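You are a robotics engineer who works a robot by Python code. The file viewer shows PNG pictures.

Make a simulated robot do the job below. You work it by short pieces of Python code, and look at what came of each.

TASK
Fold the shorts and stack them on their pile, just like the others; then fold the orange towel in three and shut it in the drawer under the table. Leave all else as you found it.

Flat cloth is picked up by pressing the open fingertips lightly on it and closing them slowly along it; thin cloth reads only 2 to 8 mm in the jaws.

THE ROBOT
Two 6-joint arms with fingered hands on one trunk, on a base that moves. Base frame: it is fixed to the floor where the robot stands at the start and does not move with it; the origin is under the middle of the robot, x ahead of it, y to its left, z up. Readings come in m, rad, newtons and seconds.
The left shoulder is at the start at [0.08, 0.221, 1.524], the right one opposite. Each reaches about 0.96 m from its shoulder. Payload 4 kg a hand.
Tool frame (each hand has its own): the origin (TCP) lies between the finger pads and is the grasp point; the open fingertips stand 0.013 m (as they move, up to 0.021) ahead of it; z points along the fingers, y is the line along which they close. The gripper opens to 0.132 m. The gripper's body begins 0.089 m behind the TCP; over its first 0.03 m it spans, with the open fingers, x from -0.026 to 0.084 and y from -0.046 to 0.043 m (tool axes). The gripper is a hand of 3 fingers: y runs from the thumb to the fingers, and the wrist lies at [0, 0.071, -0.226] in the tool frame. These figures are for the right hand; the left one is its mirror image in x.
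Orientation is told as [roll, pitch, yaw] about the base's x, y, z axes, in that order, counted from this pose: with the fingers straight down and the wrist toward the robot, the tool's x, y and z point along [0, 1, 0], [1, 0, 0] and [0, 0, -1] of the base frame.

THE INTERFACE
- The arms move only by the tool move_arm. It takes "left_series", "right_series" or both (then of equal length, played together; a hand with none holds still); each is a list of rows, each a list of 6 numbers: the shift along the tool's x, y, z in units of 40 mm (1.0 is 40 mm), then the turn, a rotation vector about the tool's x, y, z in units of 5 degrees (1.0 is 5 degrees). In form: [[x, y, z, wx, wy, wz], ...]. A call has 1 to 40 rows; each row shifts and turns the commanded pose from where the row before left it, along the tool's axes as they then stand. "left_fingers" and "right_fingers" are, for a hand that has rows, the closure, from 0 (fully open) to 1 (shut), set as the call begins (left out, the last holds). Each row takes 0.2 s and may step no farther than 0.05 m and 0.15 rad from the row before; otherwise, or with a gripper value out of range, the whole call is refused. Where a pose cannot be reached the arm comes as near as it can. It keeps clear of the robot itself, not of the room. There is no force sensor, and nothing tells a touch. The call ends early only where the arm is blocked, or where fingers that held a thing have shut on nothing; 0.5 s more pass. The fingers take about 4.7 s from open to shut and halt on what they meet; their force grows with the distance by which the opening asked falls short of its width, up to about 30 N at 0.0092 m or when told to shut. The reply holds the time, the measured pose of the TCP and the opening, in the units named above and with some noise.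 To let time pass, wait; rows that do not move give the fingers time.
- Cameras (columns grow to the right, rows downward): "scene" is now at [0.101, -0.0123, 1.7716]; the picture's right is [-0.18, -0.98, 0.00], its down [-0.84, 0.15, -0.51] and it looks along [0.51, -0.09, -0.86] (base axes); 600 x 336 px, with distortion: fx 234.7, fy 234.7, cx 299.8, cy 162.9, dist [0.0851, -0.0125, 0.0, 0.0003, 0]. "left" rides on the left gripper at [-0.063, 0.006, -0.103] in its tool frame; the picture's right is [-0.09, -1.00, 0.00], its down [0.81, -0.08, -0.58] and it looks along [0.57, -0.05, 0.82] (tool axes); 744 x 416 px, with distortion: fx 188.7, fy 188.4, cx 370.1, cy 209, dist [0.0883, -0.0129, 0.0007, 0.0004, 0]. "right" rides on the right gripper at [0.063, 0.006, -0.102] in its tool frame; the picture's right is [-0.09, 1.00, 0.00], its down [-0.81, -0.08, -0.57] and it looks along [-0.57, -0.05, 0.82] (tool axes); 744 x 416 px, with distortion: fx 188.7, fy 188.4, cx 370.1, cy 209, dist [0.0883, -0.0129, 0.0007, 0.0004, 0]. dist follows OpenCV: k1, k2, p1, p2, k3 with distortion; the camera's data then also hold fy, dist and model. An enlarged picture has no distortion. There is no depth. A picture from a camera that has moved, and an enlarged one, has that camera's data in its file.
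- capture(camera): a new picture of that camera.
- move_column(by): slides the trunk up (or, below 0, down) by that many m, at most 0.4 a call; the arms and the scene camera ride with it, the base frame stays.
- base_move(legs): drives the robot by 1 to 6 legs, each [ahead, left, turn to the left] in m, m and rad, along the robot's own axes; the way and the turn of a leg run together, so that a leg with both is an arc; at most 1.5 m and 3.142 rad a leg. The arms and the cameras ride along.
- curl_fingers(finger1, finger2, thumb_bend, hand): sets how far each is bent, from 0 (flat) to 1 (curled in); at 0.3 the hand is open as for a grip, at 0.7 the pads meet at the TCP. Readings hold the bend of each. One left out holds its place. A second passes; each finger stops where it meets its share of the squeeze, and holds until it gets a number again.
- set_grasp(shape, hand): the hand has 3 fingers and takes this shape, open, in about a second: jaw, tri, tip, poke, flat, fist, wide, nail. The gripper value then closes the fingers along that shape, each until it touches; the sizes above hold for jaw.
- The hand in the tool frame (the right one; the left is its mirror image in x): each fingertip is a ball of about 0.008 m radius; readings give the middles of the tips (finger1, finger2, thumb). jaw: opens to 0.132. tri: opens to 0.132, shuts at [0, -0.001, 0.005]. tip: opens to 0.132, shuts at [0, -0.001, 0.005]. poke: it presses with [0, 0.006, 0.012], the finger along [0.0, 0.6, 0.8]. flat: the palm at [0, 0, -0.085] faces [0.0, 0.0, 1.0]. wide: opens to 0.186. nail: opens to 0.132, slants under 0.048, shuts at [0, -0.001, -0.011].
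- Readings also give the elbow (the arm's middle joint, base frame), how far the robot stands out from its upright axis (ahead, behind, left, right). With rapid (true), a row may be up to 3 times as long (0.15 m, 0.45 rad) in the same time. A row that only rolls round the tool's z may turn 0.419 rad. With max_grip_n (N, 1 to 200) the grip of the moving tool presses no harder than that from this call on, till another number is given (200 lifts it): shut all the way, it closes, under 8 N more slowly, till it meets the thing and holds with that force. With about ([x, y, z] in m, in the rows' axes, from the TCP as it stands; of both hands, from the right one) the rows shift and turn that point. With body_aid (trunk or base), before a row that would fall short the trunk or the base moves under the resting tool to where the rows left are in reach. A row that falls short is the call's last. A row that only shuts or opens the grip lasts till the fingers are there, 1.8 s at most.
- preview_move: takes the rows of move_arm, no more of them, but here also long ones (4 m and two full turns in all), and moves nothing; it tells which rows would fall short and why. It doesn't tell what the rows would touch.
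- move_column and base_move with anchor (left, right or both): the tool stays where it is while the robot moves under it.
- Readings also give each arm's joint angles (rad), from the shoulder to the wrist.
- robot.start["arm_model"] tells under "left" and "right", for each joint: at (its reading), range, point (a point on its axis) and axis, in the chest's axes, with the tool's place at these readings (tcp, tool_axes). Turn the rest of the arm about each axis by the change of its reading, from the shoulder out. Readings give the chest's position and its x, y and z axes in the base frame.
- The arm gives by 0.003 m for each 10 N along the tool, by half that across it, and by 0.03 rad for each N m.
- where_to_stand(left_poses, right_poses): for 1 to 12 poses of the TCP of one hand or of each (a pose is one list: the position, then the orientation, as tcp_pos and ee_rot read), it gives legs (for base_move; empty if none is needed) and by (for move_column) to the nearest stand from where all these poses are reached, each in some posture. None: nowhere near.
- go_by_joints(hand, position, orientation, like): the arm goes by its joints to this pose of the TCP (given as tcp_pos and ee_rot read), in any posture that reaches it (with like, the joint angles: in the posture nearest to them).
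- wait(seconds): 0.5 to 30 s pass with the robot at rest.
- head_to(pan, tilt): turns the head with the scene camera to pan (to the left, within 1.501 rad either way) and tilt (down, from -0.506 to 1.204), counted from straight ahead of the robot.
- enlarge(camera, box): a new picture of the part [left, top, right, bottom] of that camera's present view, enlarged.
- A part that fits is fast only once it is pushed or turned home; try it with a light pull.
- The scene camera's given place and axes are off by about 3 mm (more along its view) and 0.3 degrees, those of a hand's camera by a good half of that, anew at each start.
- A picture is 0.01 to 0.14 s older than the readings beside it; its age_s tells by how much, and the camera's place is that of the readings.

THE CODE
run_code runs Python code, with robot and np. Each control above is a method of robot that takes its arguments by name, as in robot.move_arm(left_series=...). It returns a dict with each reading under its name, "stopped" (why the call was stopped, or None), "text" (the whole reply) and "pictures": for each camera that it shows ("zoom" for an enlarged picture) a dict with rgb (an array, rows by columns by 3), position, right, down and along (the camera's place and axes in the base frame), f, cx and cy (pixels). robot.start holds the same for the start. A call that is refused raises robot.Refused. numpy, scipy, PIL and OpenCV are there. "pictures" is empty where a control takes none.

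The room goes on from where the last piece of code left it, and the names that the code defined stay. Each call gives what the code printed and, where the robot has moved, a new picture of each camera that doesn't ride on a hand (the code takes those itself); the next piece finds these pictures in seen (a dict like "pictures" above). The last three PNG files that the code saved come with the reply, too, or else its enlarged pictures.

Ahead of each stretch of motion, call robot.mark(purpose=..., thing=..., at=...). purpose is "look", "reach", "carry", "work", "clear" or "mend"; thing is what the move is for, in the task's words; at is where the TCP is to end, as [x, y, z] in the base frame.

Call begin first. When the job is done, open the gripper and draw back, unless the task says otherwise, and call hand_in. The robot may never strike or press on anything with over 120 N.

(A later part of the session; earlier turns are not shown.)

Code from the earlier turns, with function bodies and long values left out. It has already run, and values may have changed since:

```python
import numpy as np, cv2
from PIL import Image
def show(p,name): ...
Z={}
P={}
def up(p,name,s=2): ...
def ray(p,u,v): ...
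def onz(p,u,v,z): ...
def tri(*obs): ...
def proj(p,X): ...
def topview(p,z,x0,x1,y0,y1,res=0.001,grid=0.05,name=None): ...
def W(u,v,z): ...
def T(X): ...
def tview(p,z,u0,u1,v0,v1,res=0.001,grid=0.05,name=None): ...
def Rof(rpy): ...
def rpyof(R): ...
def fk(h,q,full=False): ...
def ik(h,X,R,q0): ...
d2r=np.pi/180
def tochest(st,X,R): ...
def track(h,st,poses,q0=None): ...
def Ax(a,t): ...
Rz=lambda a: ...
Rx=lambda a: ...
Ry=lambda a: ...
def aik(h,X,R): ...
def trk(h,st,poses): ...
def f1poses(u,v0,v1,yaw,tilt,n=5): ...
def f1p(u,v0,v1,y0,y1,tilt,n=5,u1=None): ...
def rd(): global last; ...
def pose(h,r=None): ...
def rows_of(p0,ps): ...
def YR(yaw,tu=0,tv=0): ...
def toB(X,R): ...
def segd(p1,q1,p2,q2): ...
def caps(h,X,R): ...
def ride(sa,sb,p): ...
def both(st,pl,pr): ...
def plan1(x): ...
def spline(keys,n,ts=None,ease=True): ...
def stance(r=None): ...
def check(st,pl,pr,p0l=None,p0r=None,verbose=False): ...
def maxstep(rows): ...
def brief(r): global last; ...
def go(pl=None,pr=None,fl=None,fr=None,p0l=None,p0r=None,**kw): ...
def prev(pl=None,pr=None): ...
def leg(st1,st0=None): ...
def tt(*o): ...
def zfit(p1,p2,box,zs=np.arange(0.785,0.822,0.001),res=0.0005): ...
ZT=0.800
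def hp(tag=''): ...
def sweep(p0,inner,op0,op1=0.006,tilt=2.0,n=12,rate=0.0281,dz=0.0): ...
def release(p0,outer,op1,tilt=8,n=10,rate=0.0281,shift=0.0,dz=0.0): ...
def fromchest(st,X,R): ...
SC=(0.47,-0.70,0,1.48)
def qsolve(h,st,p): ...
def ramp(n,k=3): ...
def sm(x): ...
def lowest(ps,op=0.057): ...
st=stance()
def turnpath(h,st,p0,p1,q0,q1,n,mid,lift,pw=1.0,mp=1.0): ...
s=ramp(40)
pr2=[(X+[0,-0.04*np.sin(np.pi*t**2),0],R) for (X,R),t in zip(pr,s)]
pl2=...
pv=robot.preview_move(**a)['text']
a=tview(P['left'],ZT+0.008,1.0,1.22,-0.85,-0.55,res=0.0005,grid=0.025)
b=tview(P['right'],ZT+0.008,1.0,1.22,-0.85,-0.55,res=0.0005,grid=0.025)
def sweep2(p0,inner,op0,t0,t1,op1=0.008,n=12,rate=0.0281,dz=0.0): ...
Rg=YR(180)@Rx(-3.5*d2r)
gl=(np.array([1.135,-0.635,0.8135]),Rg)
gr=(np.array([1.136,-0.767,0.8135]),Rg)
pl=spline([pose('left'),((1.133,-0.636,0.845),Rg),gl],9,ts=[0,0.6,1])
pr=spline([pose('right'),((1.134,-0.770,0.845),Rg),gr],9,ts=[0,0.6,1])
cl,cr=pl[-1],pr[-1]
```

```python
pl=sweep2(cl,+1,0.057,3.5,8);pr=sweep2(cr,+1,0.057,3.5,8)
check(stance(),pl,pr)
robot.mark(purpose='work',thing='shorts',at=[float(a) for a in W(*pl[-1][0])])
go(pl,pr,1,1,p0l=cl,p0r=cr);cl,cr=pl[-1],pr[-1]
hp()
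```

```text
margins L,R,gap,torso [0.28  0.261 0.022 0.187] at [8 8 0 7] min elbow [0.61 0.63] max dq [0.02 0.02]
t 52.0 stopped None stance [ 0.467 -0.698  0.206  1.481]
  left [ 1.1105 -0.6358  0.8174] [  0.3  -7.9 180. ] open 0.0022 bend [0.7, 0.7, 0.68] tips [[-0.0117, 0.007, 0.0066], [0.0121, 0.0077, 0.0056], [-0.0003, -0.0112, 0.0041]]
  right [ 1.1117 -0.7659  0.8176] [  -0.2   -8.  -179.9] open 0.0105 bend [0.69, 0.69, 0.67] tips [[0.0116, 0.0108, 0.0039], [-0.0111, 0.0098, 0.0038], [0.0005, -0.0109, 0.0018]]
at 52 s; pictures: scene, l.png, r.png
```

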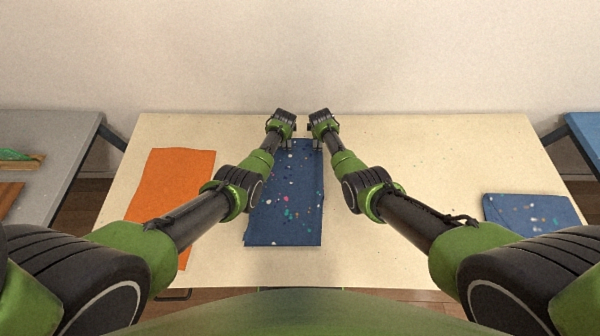

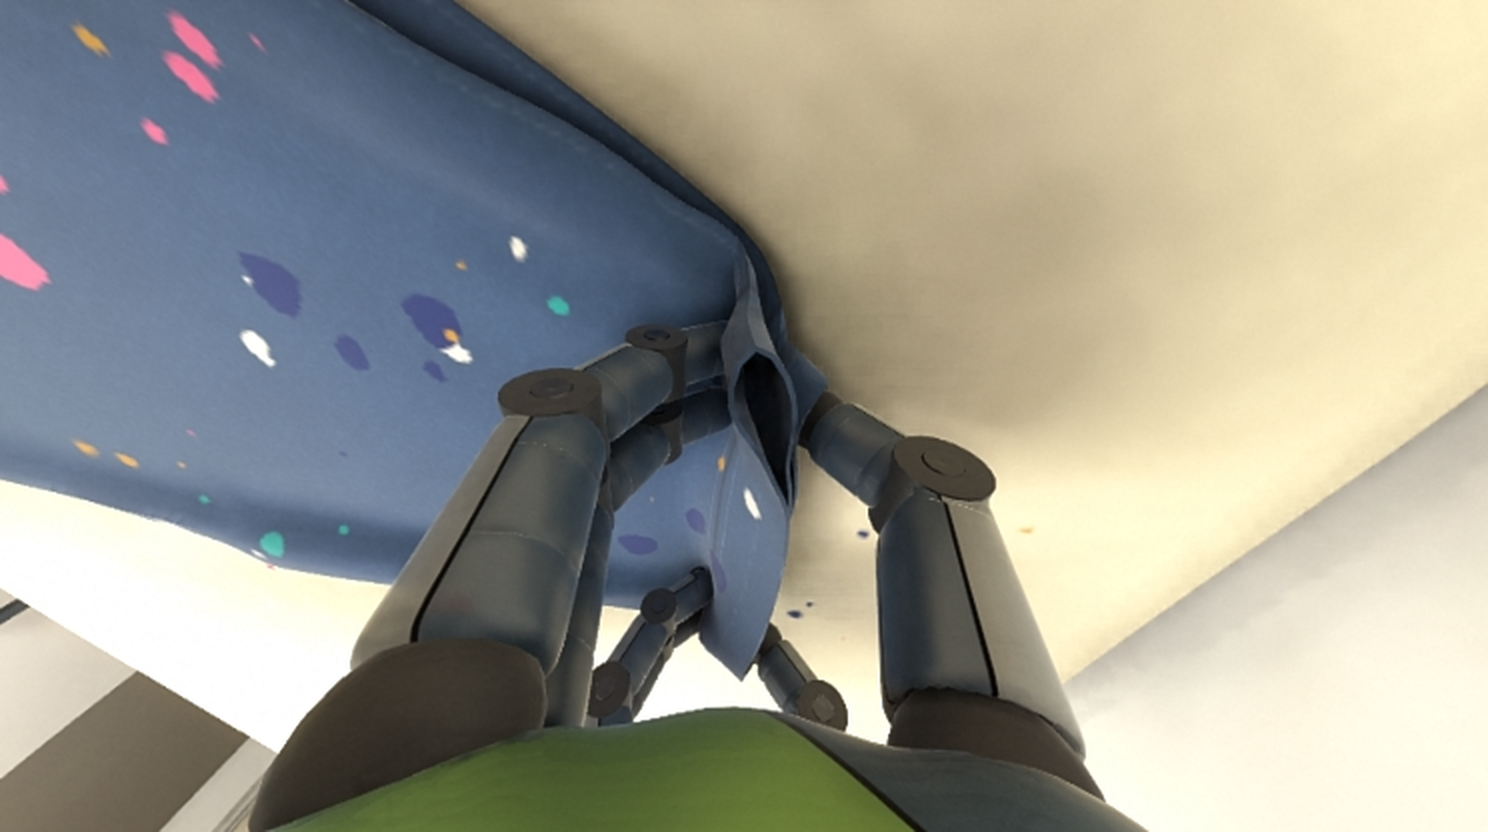

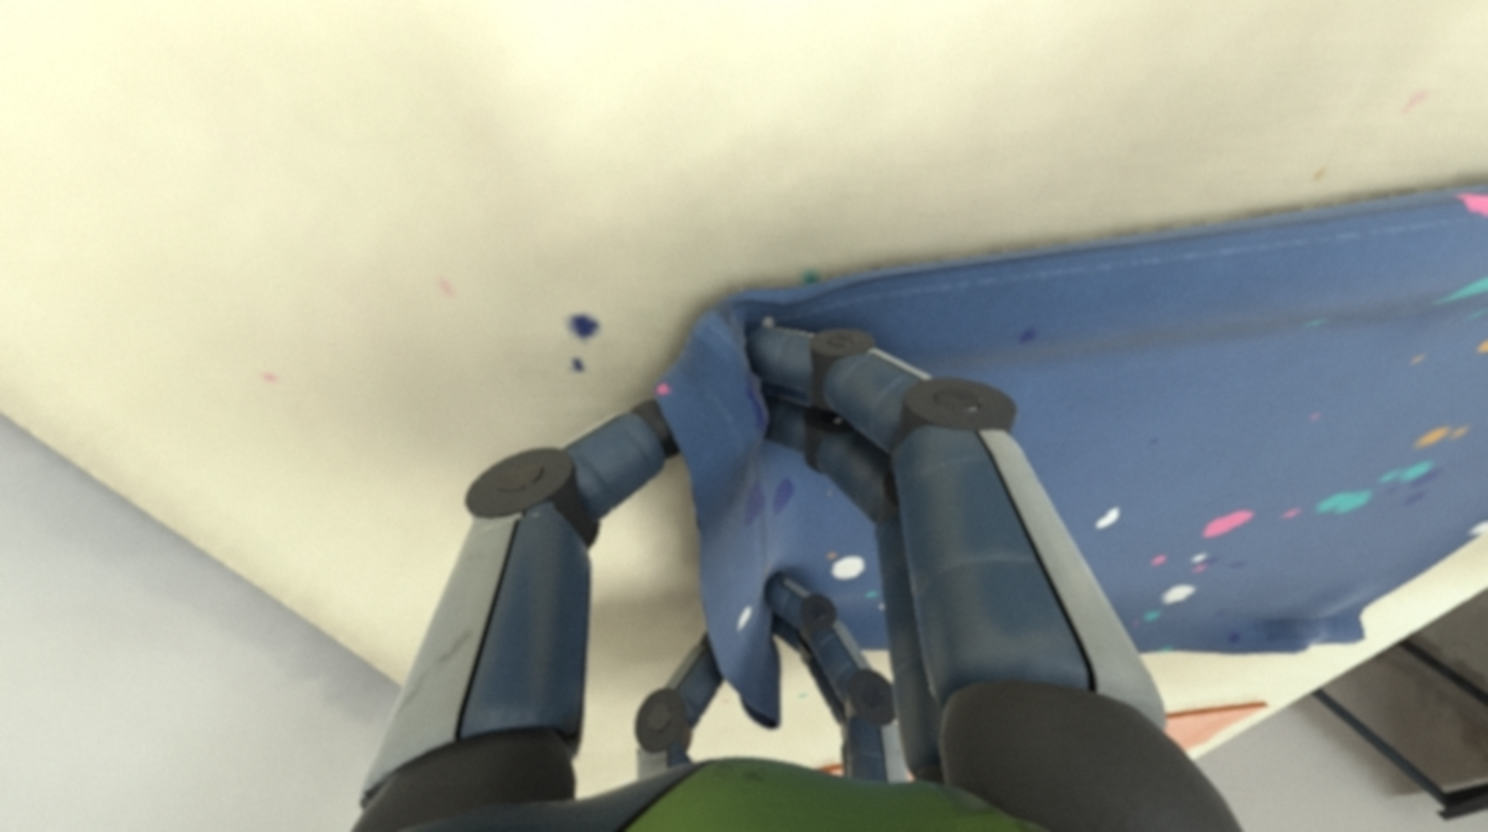

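```python
Rm=YR(180,0,-10)
pl=spline([cl,((1.098,-0.635,0.865),YR(180,0,2)),((1.01,-0.635,0.96),Rm)],13,ts=[0,0.35,1]);pr=spline([cr,((1.099,-0.767,0.865),YR(180,0,2)),((1.011,-0.767,0.96),Rm)],13,ts=[0,0.35,1])
print(cl[1][:,2],Rm[:,2]);check(stance(),pl,pr);prev(pl,pr)
robot.mark(purpose='work',thing='shorts',at=[float(a) for a in W(0.645,-0.635,0.835)])
go(pl,pr,p0l=cl,p0r=cr);cl,cr=pl[-1],pr[-1]
hp();Z['s']=robot.enlarge(camera='scene',box=[180,100,420,270])['pictures']['zoom'];up(Z['s'],'s.png')
```

```text
[-0.1392  0.     -0.9903] [ 0.1736  0.     -0.9848]
margins L,R,gap,torso [0.262 0.245 0.022 0.071] at [ 4  4 12 12] min elbow [0.72 0.74] max dq [0.12 0.12]
L step (np.float64(0.021), np.float64(0.03))
R step (np.float64(0.021), np.float64(0.03))
['every row is in reach', 'left fingertips at the last pose, as now bent (base frame): [[1.1, -0.43, 0.951], [1.105, -0.454, 0.95], [1.12, -0.439, 0.956]]']
t 55.5 stopped None stance [ 0.469 -0.698  0.206  1.48 ]
  left [ 1.0093 -0.6356  0.9609] [  0.3  10.  180. ] open 0.0028 bend [0.71, 0.71, 0.68] tips [[-0.0127, 0.006, 0.005], [0.0118, 0.0072, 0.0047], [0.0008, -0.0104, 0.0028]]
  right [ 1.0101 -0.7665  0.9606] [   0.    10.  -179.9] open 0.0094 bend [0.7, 0.7, 0.67] tips [[0.0117, 0.0092, 0.0035], [-0.0125, 0.0077, 0.0041], [-0.0001, -0.0094, 0.0021]]
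at 56 s; pictures: scene, l.png, r.png, s.png
```

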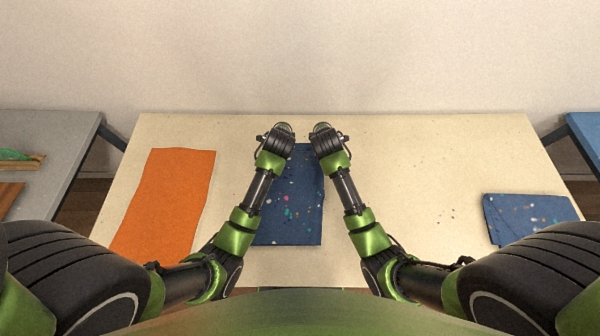

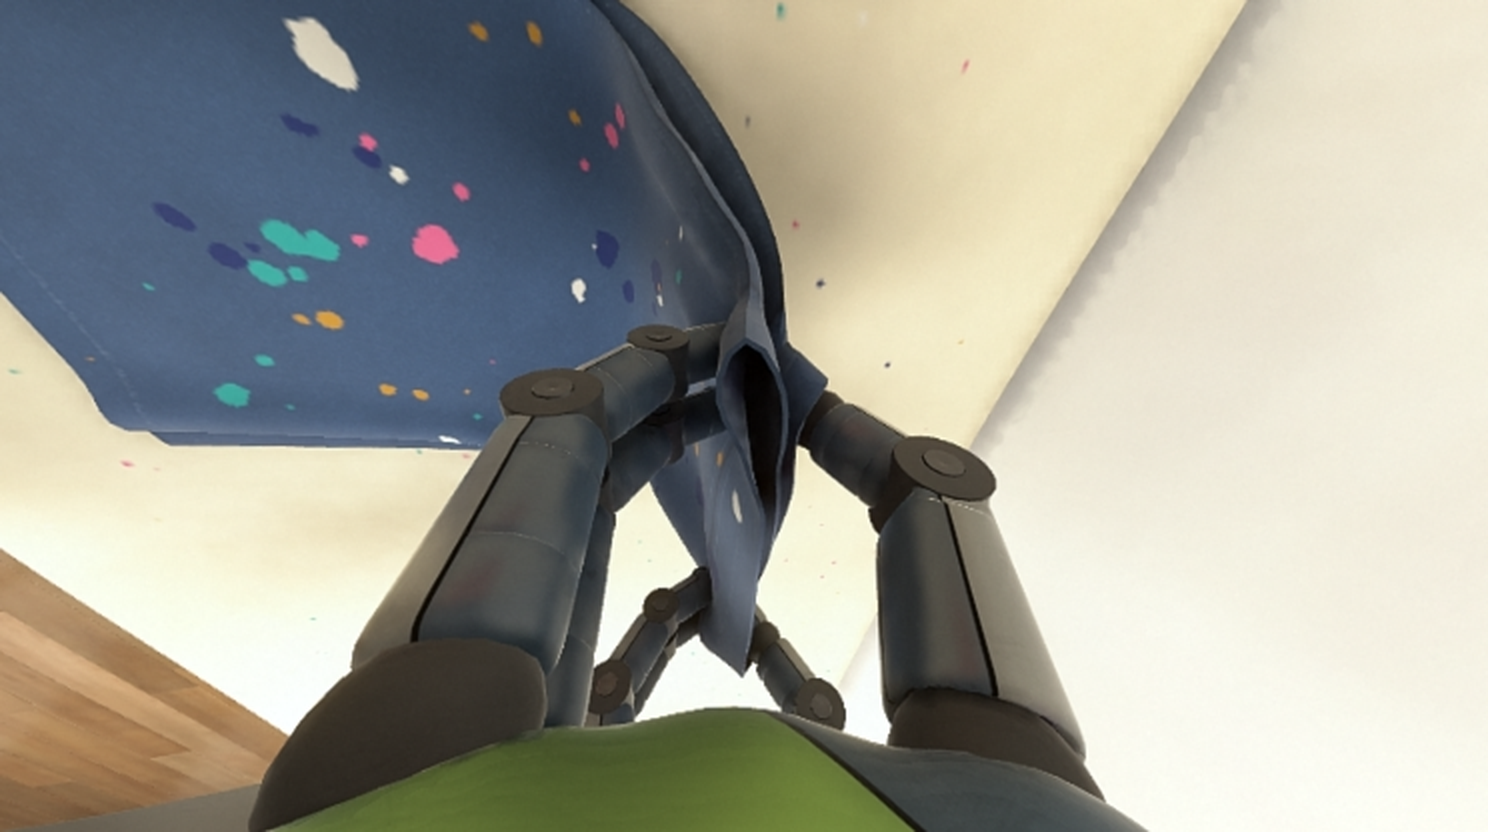

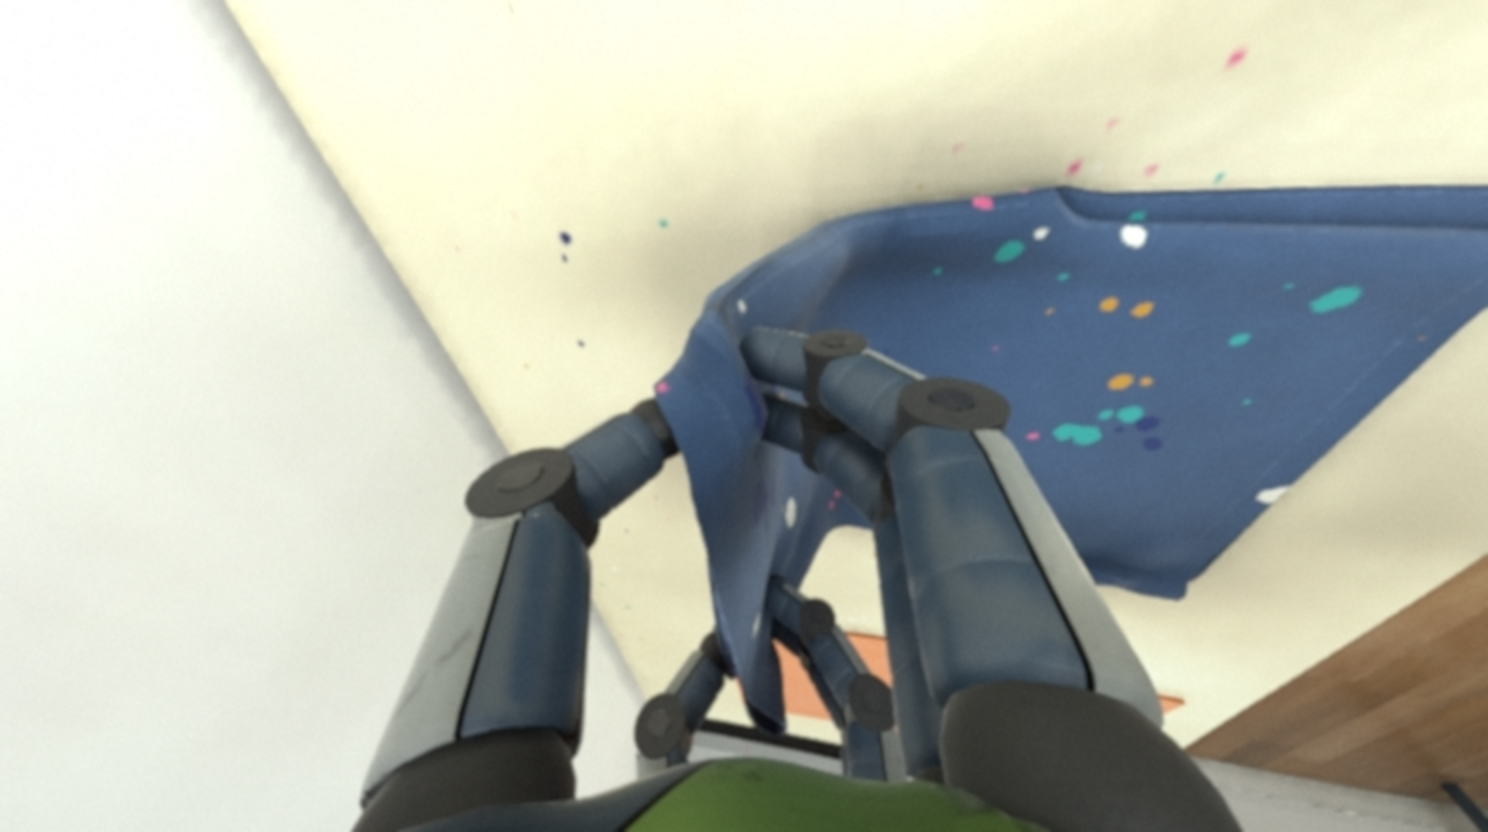

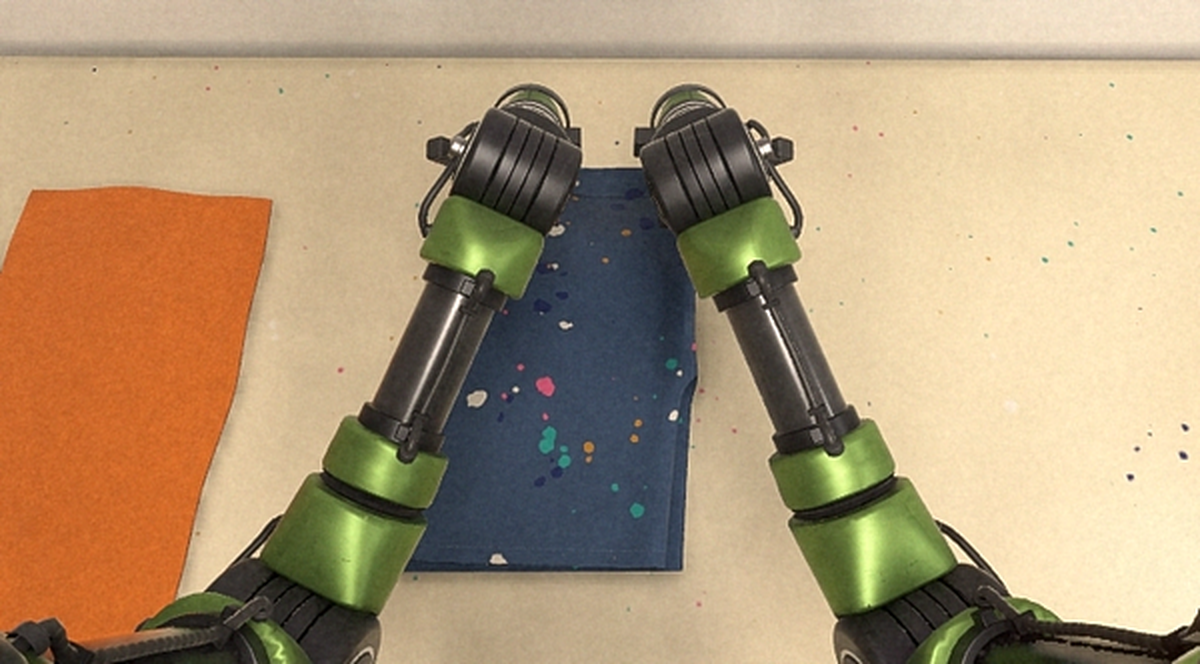

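```python
print('hem',T(onz(Z['s'],300,285,0.802)),T(onz(Z['s'],341,285,0.802)))
sa=stance();brief(robot.base_move(legs=[leg((sa[0]-0.25,sa[1],0,sa[3]))]))
hp();Z['s']=robot.enlarge(camera='scene',box=[180,90,420,240])['pictures']['zoom'];up(Z['s'],'s.png')
```

```text
hem [ 0.6862 -0.6975  0.802 ] [ 0.6866 -0.7751  0.802 ]
t 58.2 stopped None stance [ 0.221 -0.699  0.2    1.48 ]
  left [ 0.7612 -0.6364  0.9603] [  0.3  10.  180. ] open 0.0028 bend [0.71, 0.71, 0.68] tips [[-0.0127, 0.006, 0.005], [0.0118, 0.0072, 0.0047], [0.0008, -0.0104, 0.0028]]
  right [ 0.7623 -0.7672  0.9602] [   0.     9.9 -179.9] open 0.0094 bend [0.7, 0.7, 0.67] tips [[0.0117, 0.0092, 0.0035], [-0.0125, 0.0077, 0.0041], [-0.0001, -0.0094, 0.0021]]
at 58 s; pictures: scene, l.png, r.png, s.png
```

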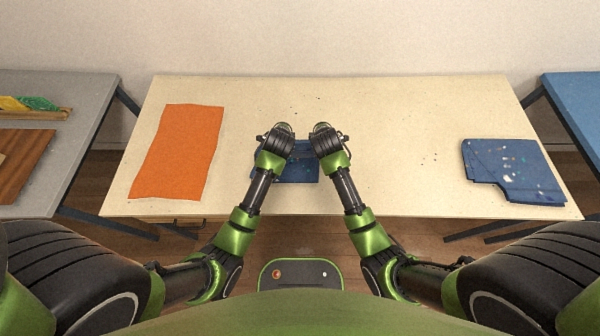

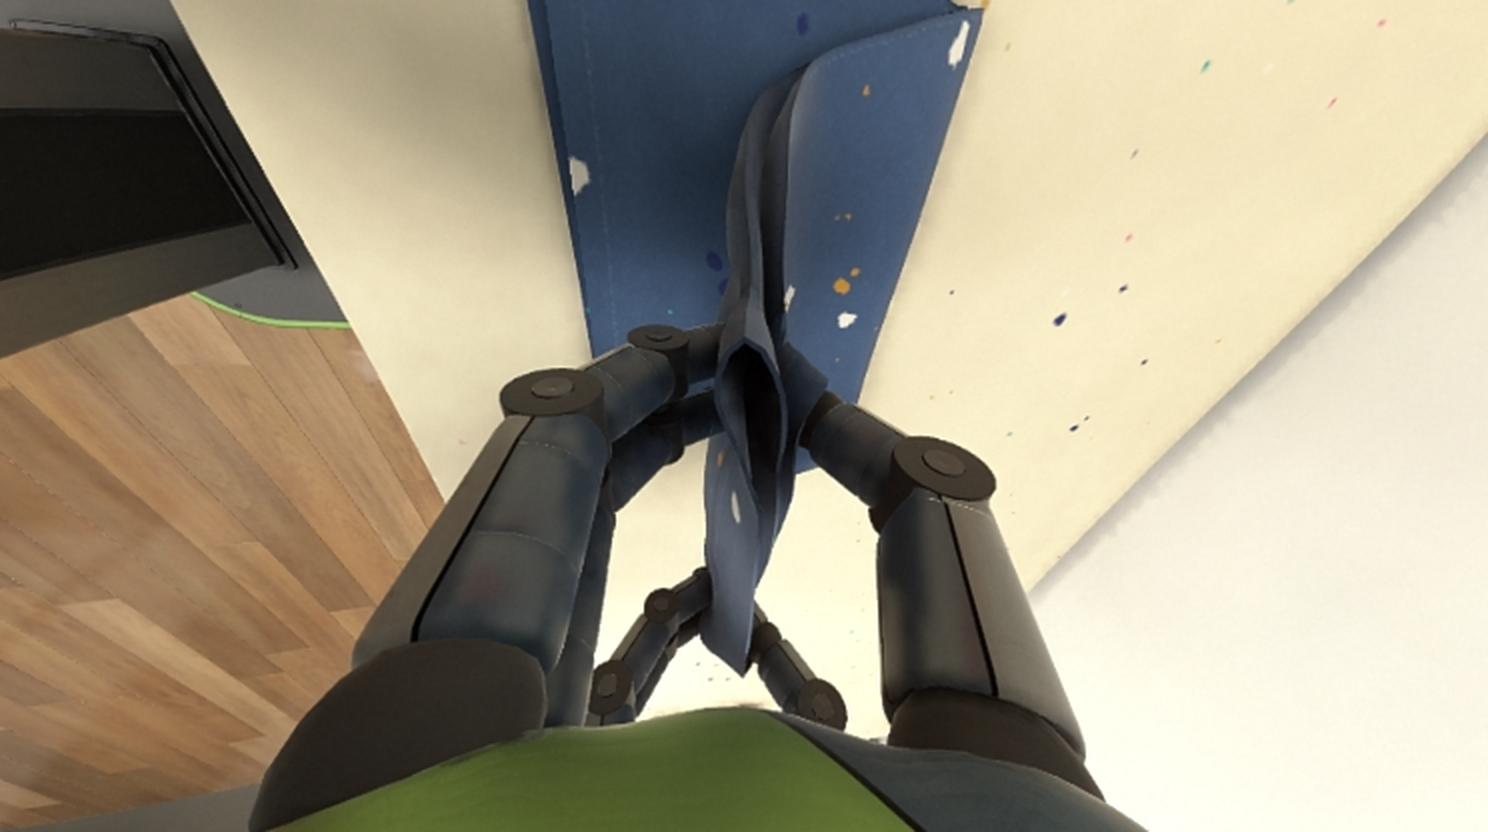

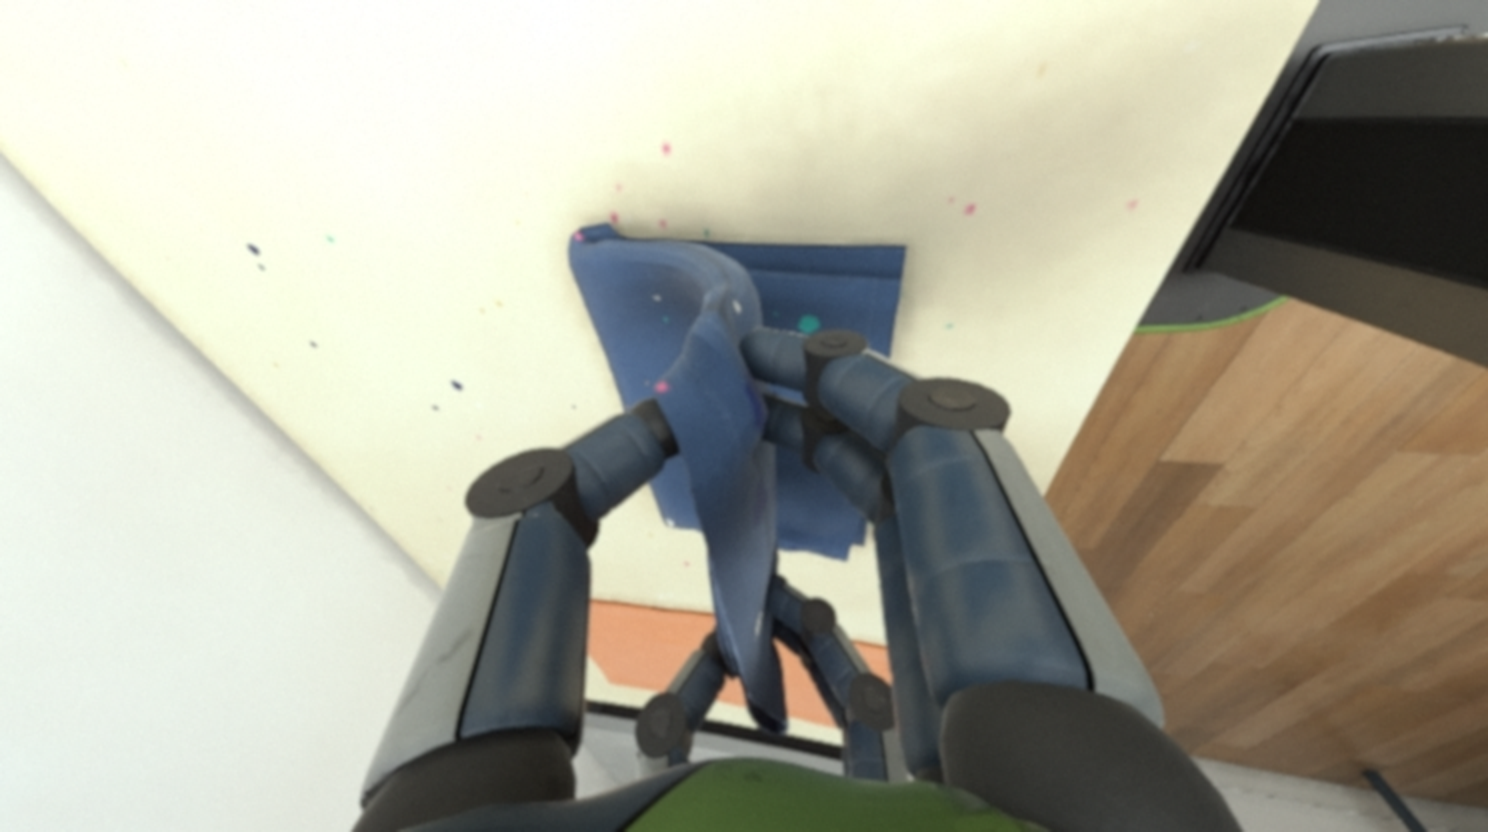

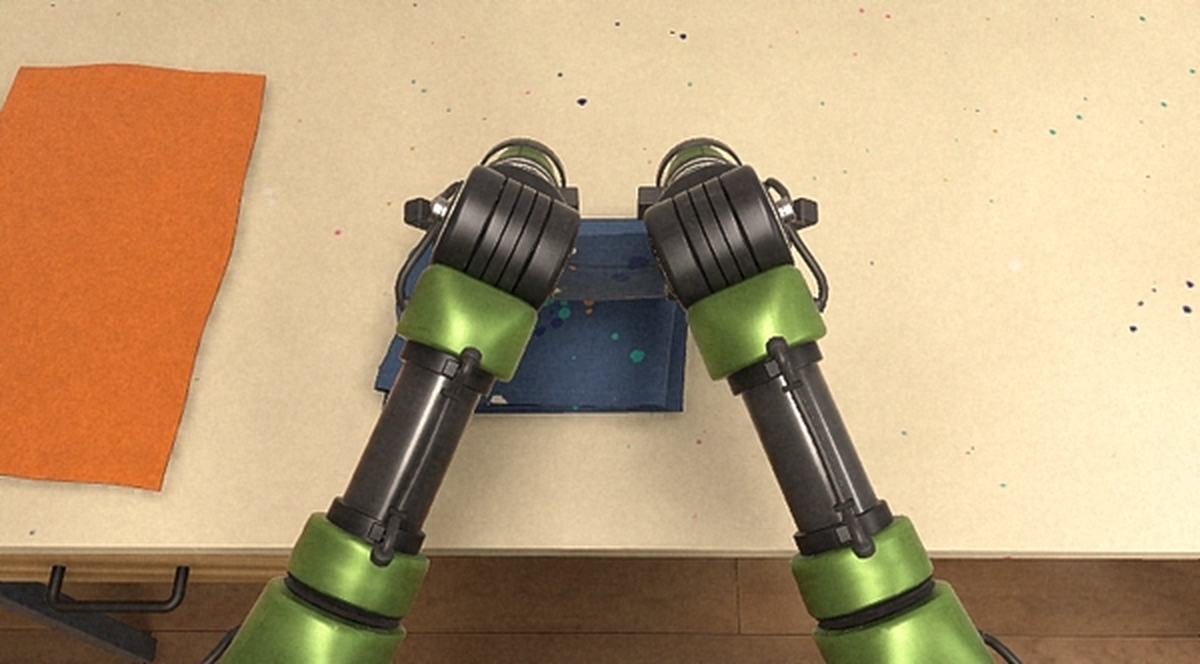

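```python
print('hem',T(onz(P['right'],453,123,0.802)),T(onz(P['left'],292,160,0.805)),T(onz(P['left'],265,5,0.803)))
print('fold',T(onz(P['right'],285,125,0.815)),T(onz(P['right'],320,230,0.815)),T(onz(P['left'],490,10,0.81)),T(onz(P['left'],432,195,0.812)))
for t in (25,35,45): print(t,np.round(both(stance(),((0.655,-0.636,0.835),YR(180,0,-t)),((0.655,-0.767,0.835),YR(180,0,-t)))[:4],3))
```

```text
hem [ 0.6899 -0.7715  0.802 ] [ 0.6888 -0.6763  0.805 ] [ 0.6891 -0.5418  0.803 ]
fold [ 0.8983 -0.7837  0.815 ] [ 0.8987 -0.6015  0.815 ] [ 0.8949 -0.522   0.81  ] [ 0.9013 -0.7283  0.812 ]
25 [0.851 0.838 0.021 0.059]
35 [0.825 0.812 0.021 0.057]
45 [0.827 0.814 0.021 0.053]
at 58 s; pictures: none, as the robot has not moved
```

```python
cl,cr=pose('left'),pose('right');Re=YR(180,0,-35)
pl=spline([cl,((0.695,-0.636,0.895),YR(180,0,-24)),((0.650,-0.636,0.829),Re)],12,ts=[0,0.5,1]);pr=spline([cr,((0.696,-0.767,0.895),YR(180,0,-24)),((0.651,-0.767,0.829),Re)],12,ts=[0,0.5,1])
check(stance(),pl,pr);prev(pl,pr)
go(pl,pr);cl,cr=pl[-1],pr[-1]
hp();Z['s']=robot.enlarge(camera='scene',box=[200,110,400,240])['pictures']['zoom'];up(Z['s'],'s.png')
```

```text
margins L,R,gap,torso [0.338 0.322 0.021 0.056] at [ 0  0  7 11] min elbow [1.59 1.6 ] max dq [0.16 0.16]
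L step (np.float64(0.019), np.float64(0.05))
R step (np.float64(0.019), np.float64(0.051))
['every row is in reach', 'left fingertips at the last pose, as now bent (base frame): [[0.75, -0.496, 0.821], [0.753, -0.52, 0.821], [0.764, -0.506, 0.833]]']
t 61.0 stopped None stance [ 0.218 -0.699  0.2    1.48 ]
  left [ 0.6489 -0.6367  0.8304] [ -0.2  34.9 179.7] open 0.0028 bend [0.71, 0.71, 0.68] tips [[-0.0124, 0.0051, 0.0051], [0.0118, 0.0064, 0.0041], [0.0008, -0.0104, 0.0028]]
  right [ 0.6505 -0.7665  0.8306] [   0.1   35.2 -179.6] open 0.0092 bend [0.71, 0.71, 0.67] tips [[0.0115, 0.0083, 0.0037], [-0.0125, 0.0077, 0.0041], [-0.0001, -0.0094, 0.0021]]
at 63 s; pictures: scene, l.png, r.png, s.png
```

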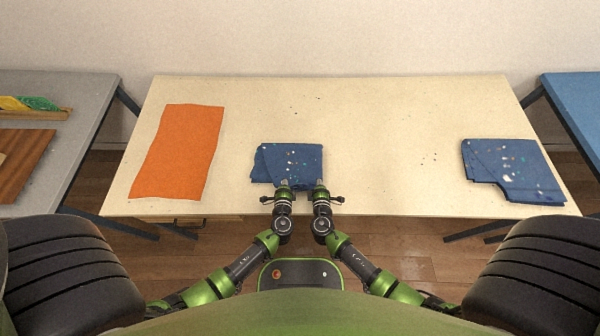

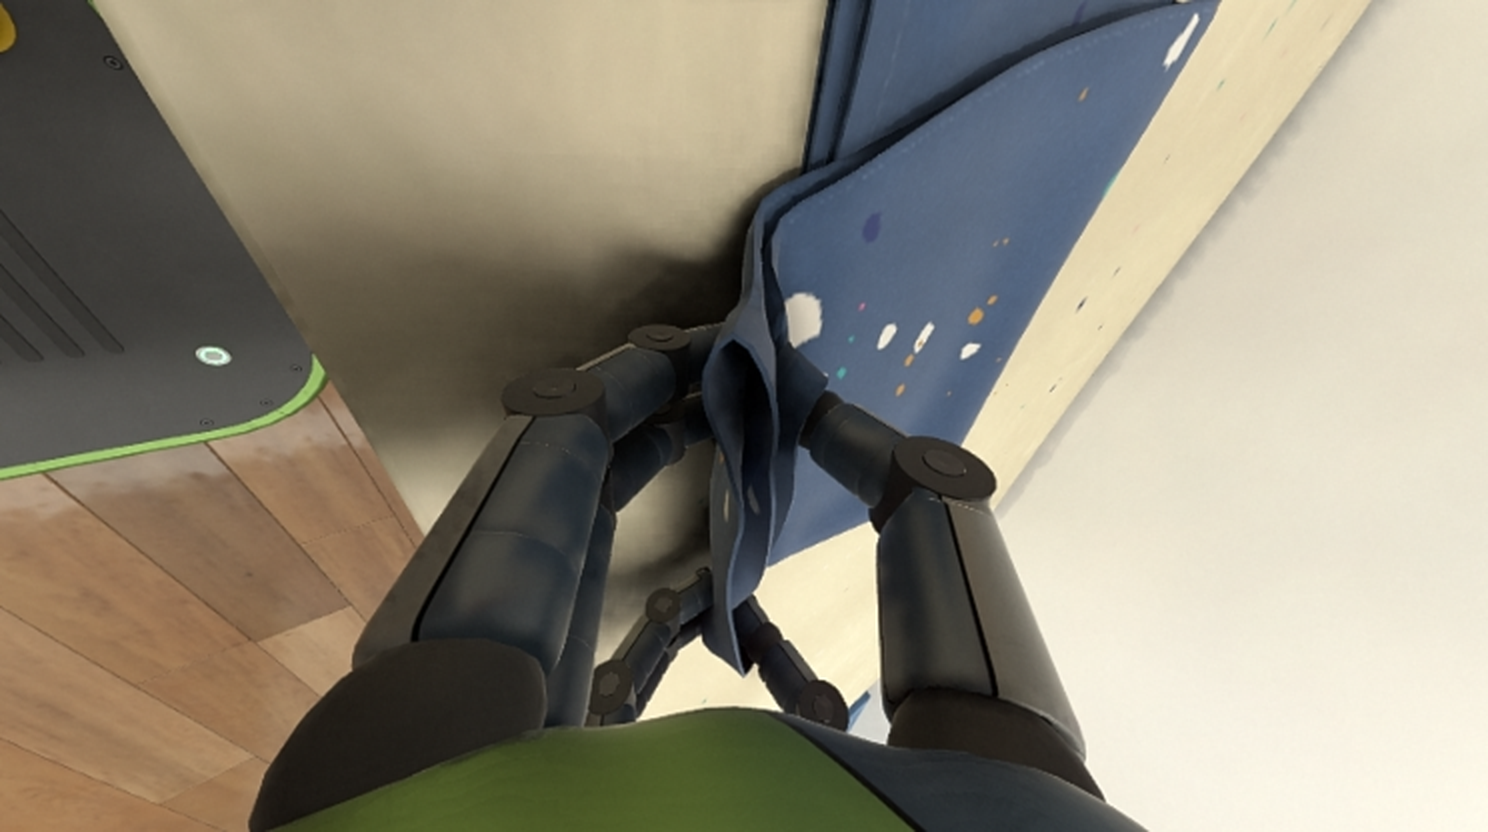

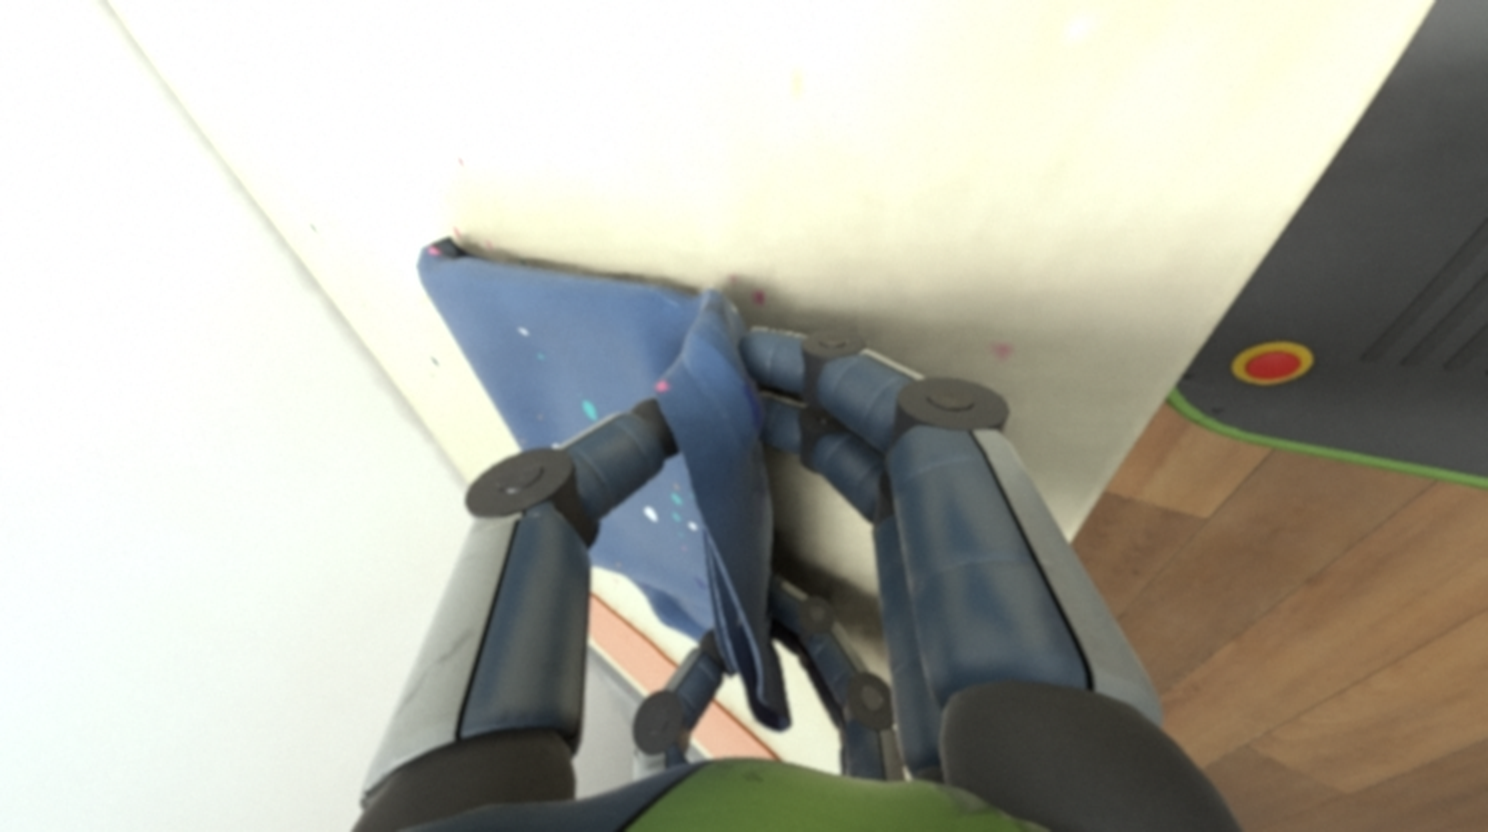

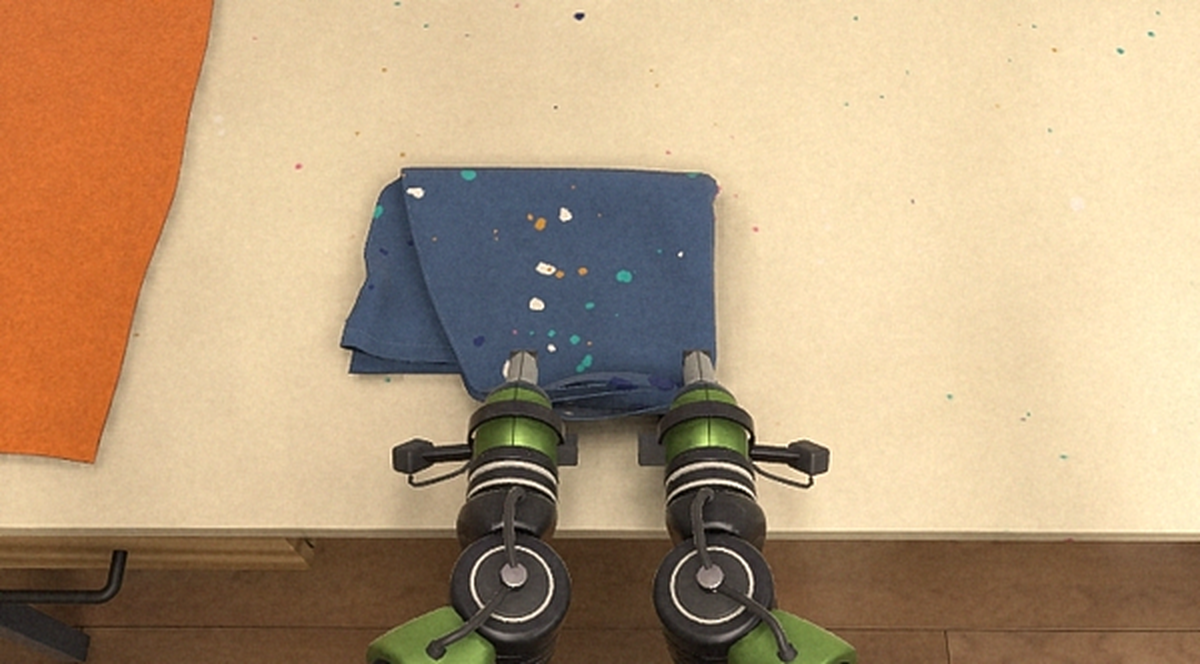

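```python
def letgo(p0,op1,back,rise,n1=4,n2=9,dirn=(-1,0,0),dz=-0.003):
    X,R=p0;Po=X+R@[0,0.009,0];out=[]
    for i in range(1,n1+1):
        h=min(0.002+0.0281*0.2*i,op1)/2+0.008;out.append((Po-R@[0,h,0],R))
    X1=out[-1][0];d=np.array(dirn,float)
    return out+spline([out[-1],(X1+d*back*0.5+[0,0,dz],R),(X1+d*back*0.9+[0,0,dz+0.002],R),(X1+d*back*1.1+[0,0,rise],R)],n2)
pl=letgo(cl,0.026,0.075,0.025);pr=letgo(cr,0.026,0.075,0.025)
check(stance(),pl,pr);print(lowest(pl,0.026).round(3),pl[-1][0])
a=dict(left_series=rows_of(cl,pl),right_series=rows_of(cr,pr));pv=robot.preview_move(**a)['text'];print(pv[:200])
if pv.startswith('every'):
    robot.mark(purpose='clear',thing='shorts',at=[float(a) for a in W(*pl[-1][0])])
    go(pl,pr,0.8,0.8,p0l=cl,p0r=cr);cl,cr=pl[-1],pr[-1]
    hp();Z['s']=robot.enlarge(camera='scene',box=[200,110,400,240])['pictures']['zoom'];up(Z['s'],'s.png')
```

```text
margins L,R,gap,torso [0.68  0.666 0.021 0.033] at [12 12 12 12] min elbow [1.59 1.6 ] max dq [0.06 0.06]
[0.806 0.808 0.81  0.811 0.811 0.809 0.809 0.808 0.809 0.811 0.82  0.83
 0.836] [ 0.5767 -0.636   0.8604]
every row is in reach
left fingertips at the last pose, as now bent (base frame): [[0.678, -0.509, 0.853], [0.681, -0.533, 0.854], [0.692, -0.519, 0.864]]
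right fingertips at the last pose, as now ben
t 70.8 stopped None stance [ 0.217 -0.699  0.2    1.48 ]
  left [ 0.5758 -0.636   0.8601] [ -0.3  34.9 179.7] open 0.0241 bend [0.62, 0.62, 0.63] tips [[-0.0128, 0.021, 0.0046], [0.0129, 0.0208, 0.0052], [-0.0001, -0.0221, 0.0037]]
  right [ 0.5765 -0.7672  0.8611] [   0.1   35.2 -179.8] open 0.0263 bend [0.62, 0.62, 0.62] tips [[0.012, 0.0208, 0.0049], [-0.0124, 0.0225, 0.0058], [0.0005, -0.0227, 0.0044]]
at 71 s; pictures: scene, l.png, r.png, s.png
```

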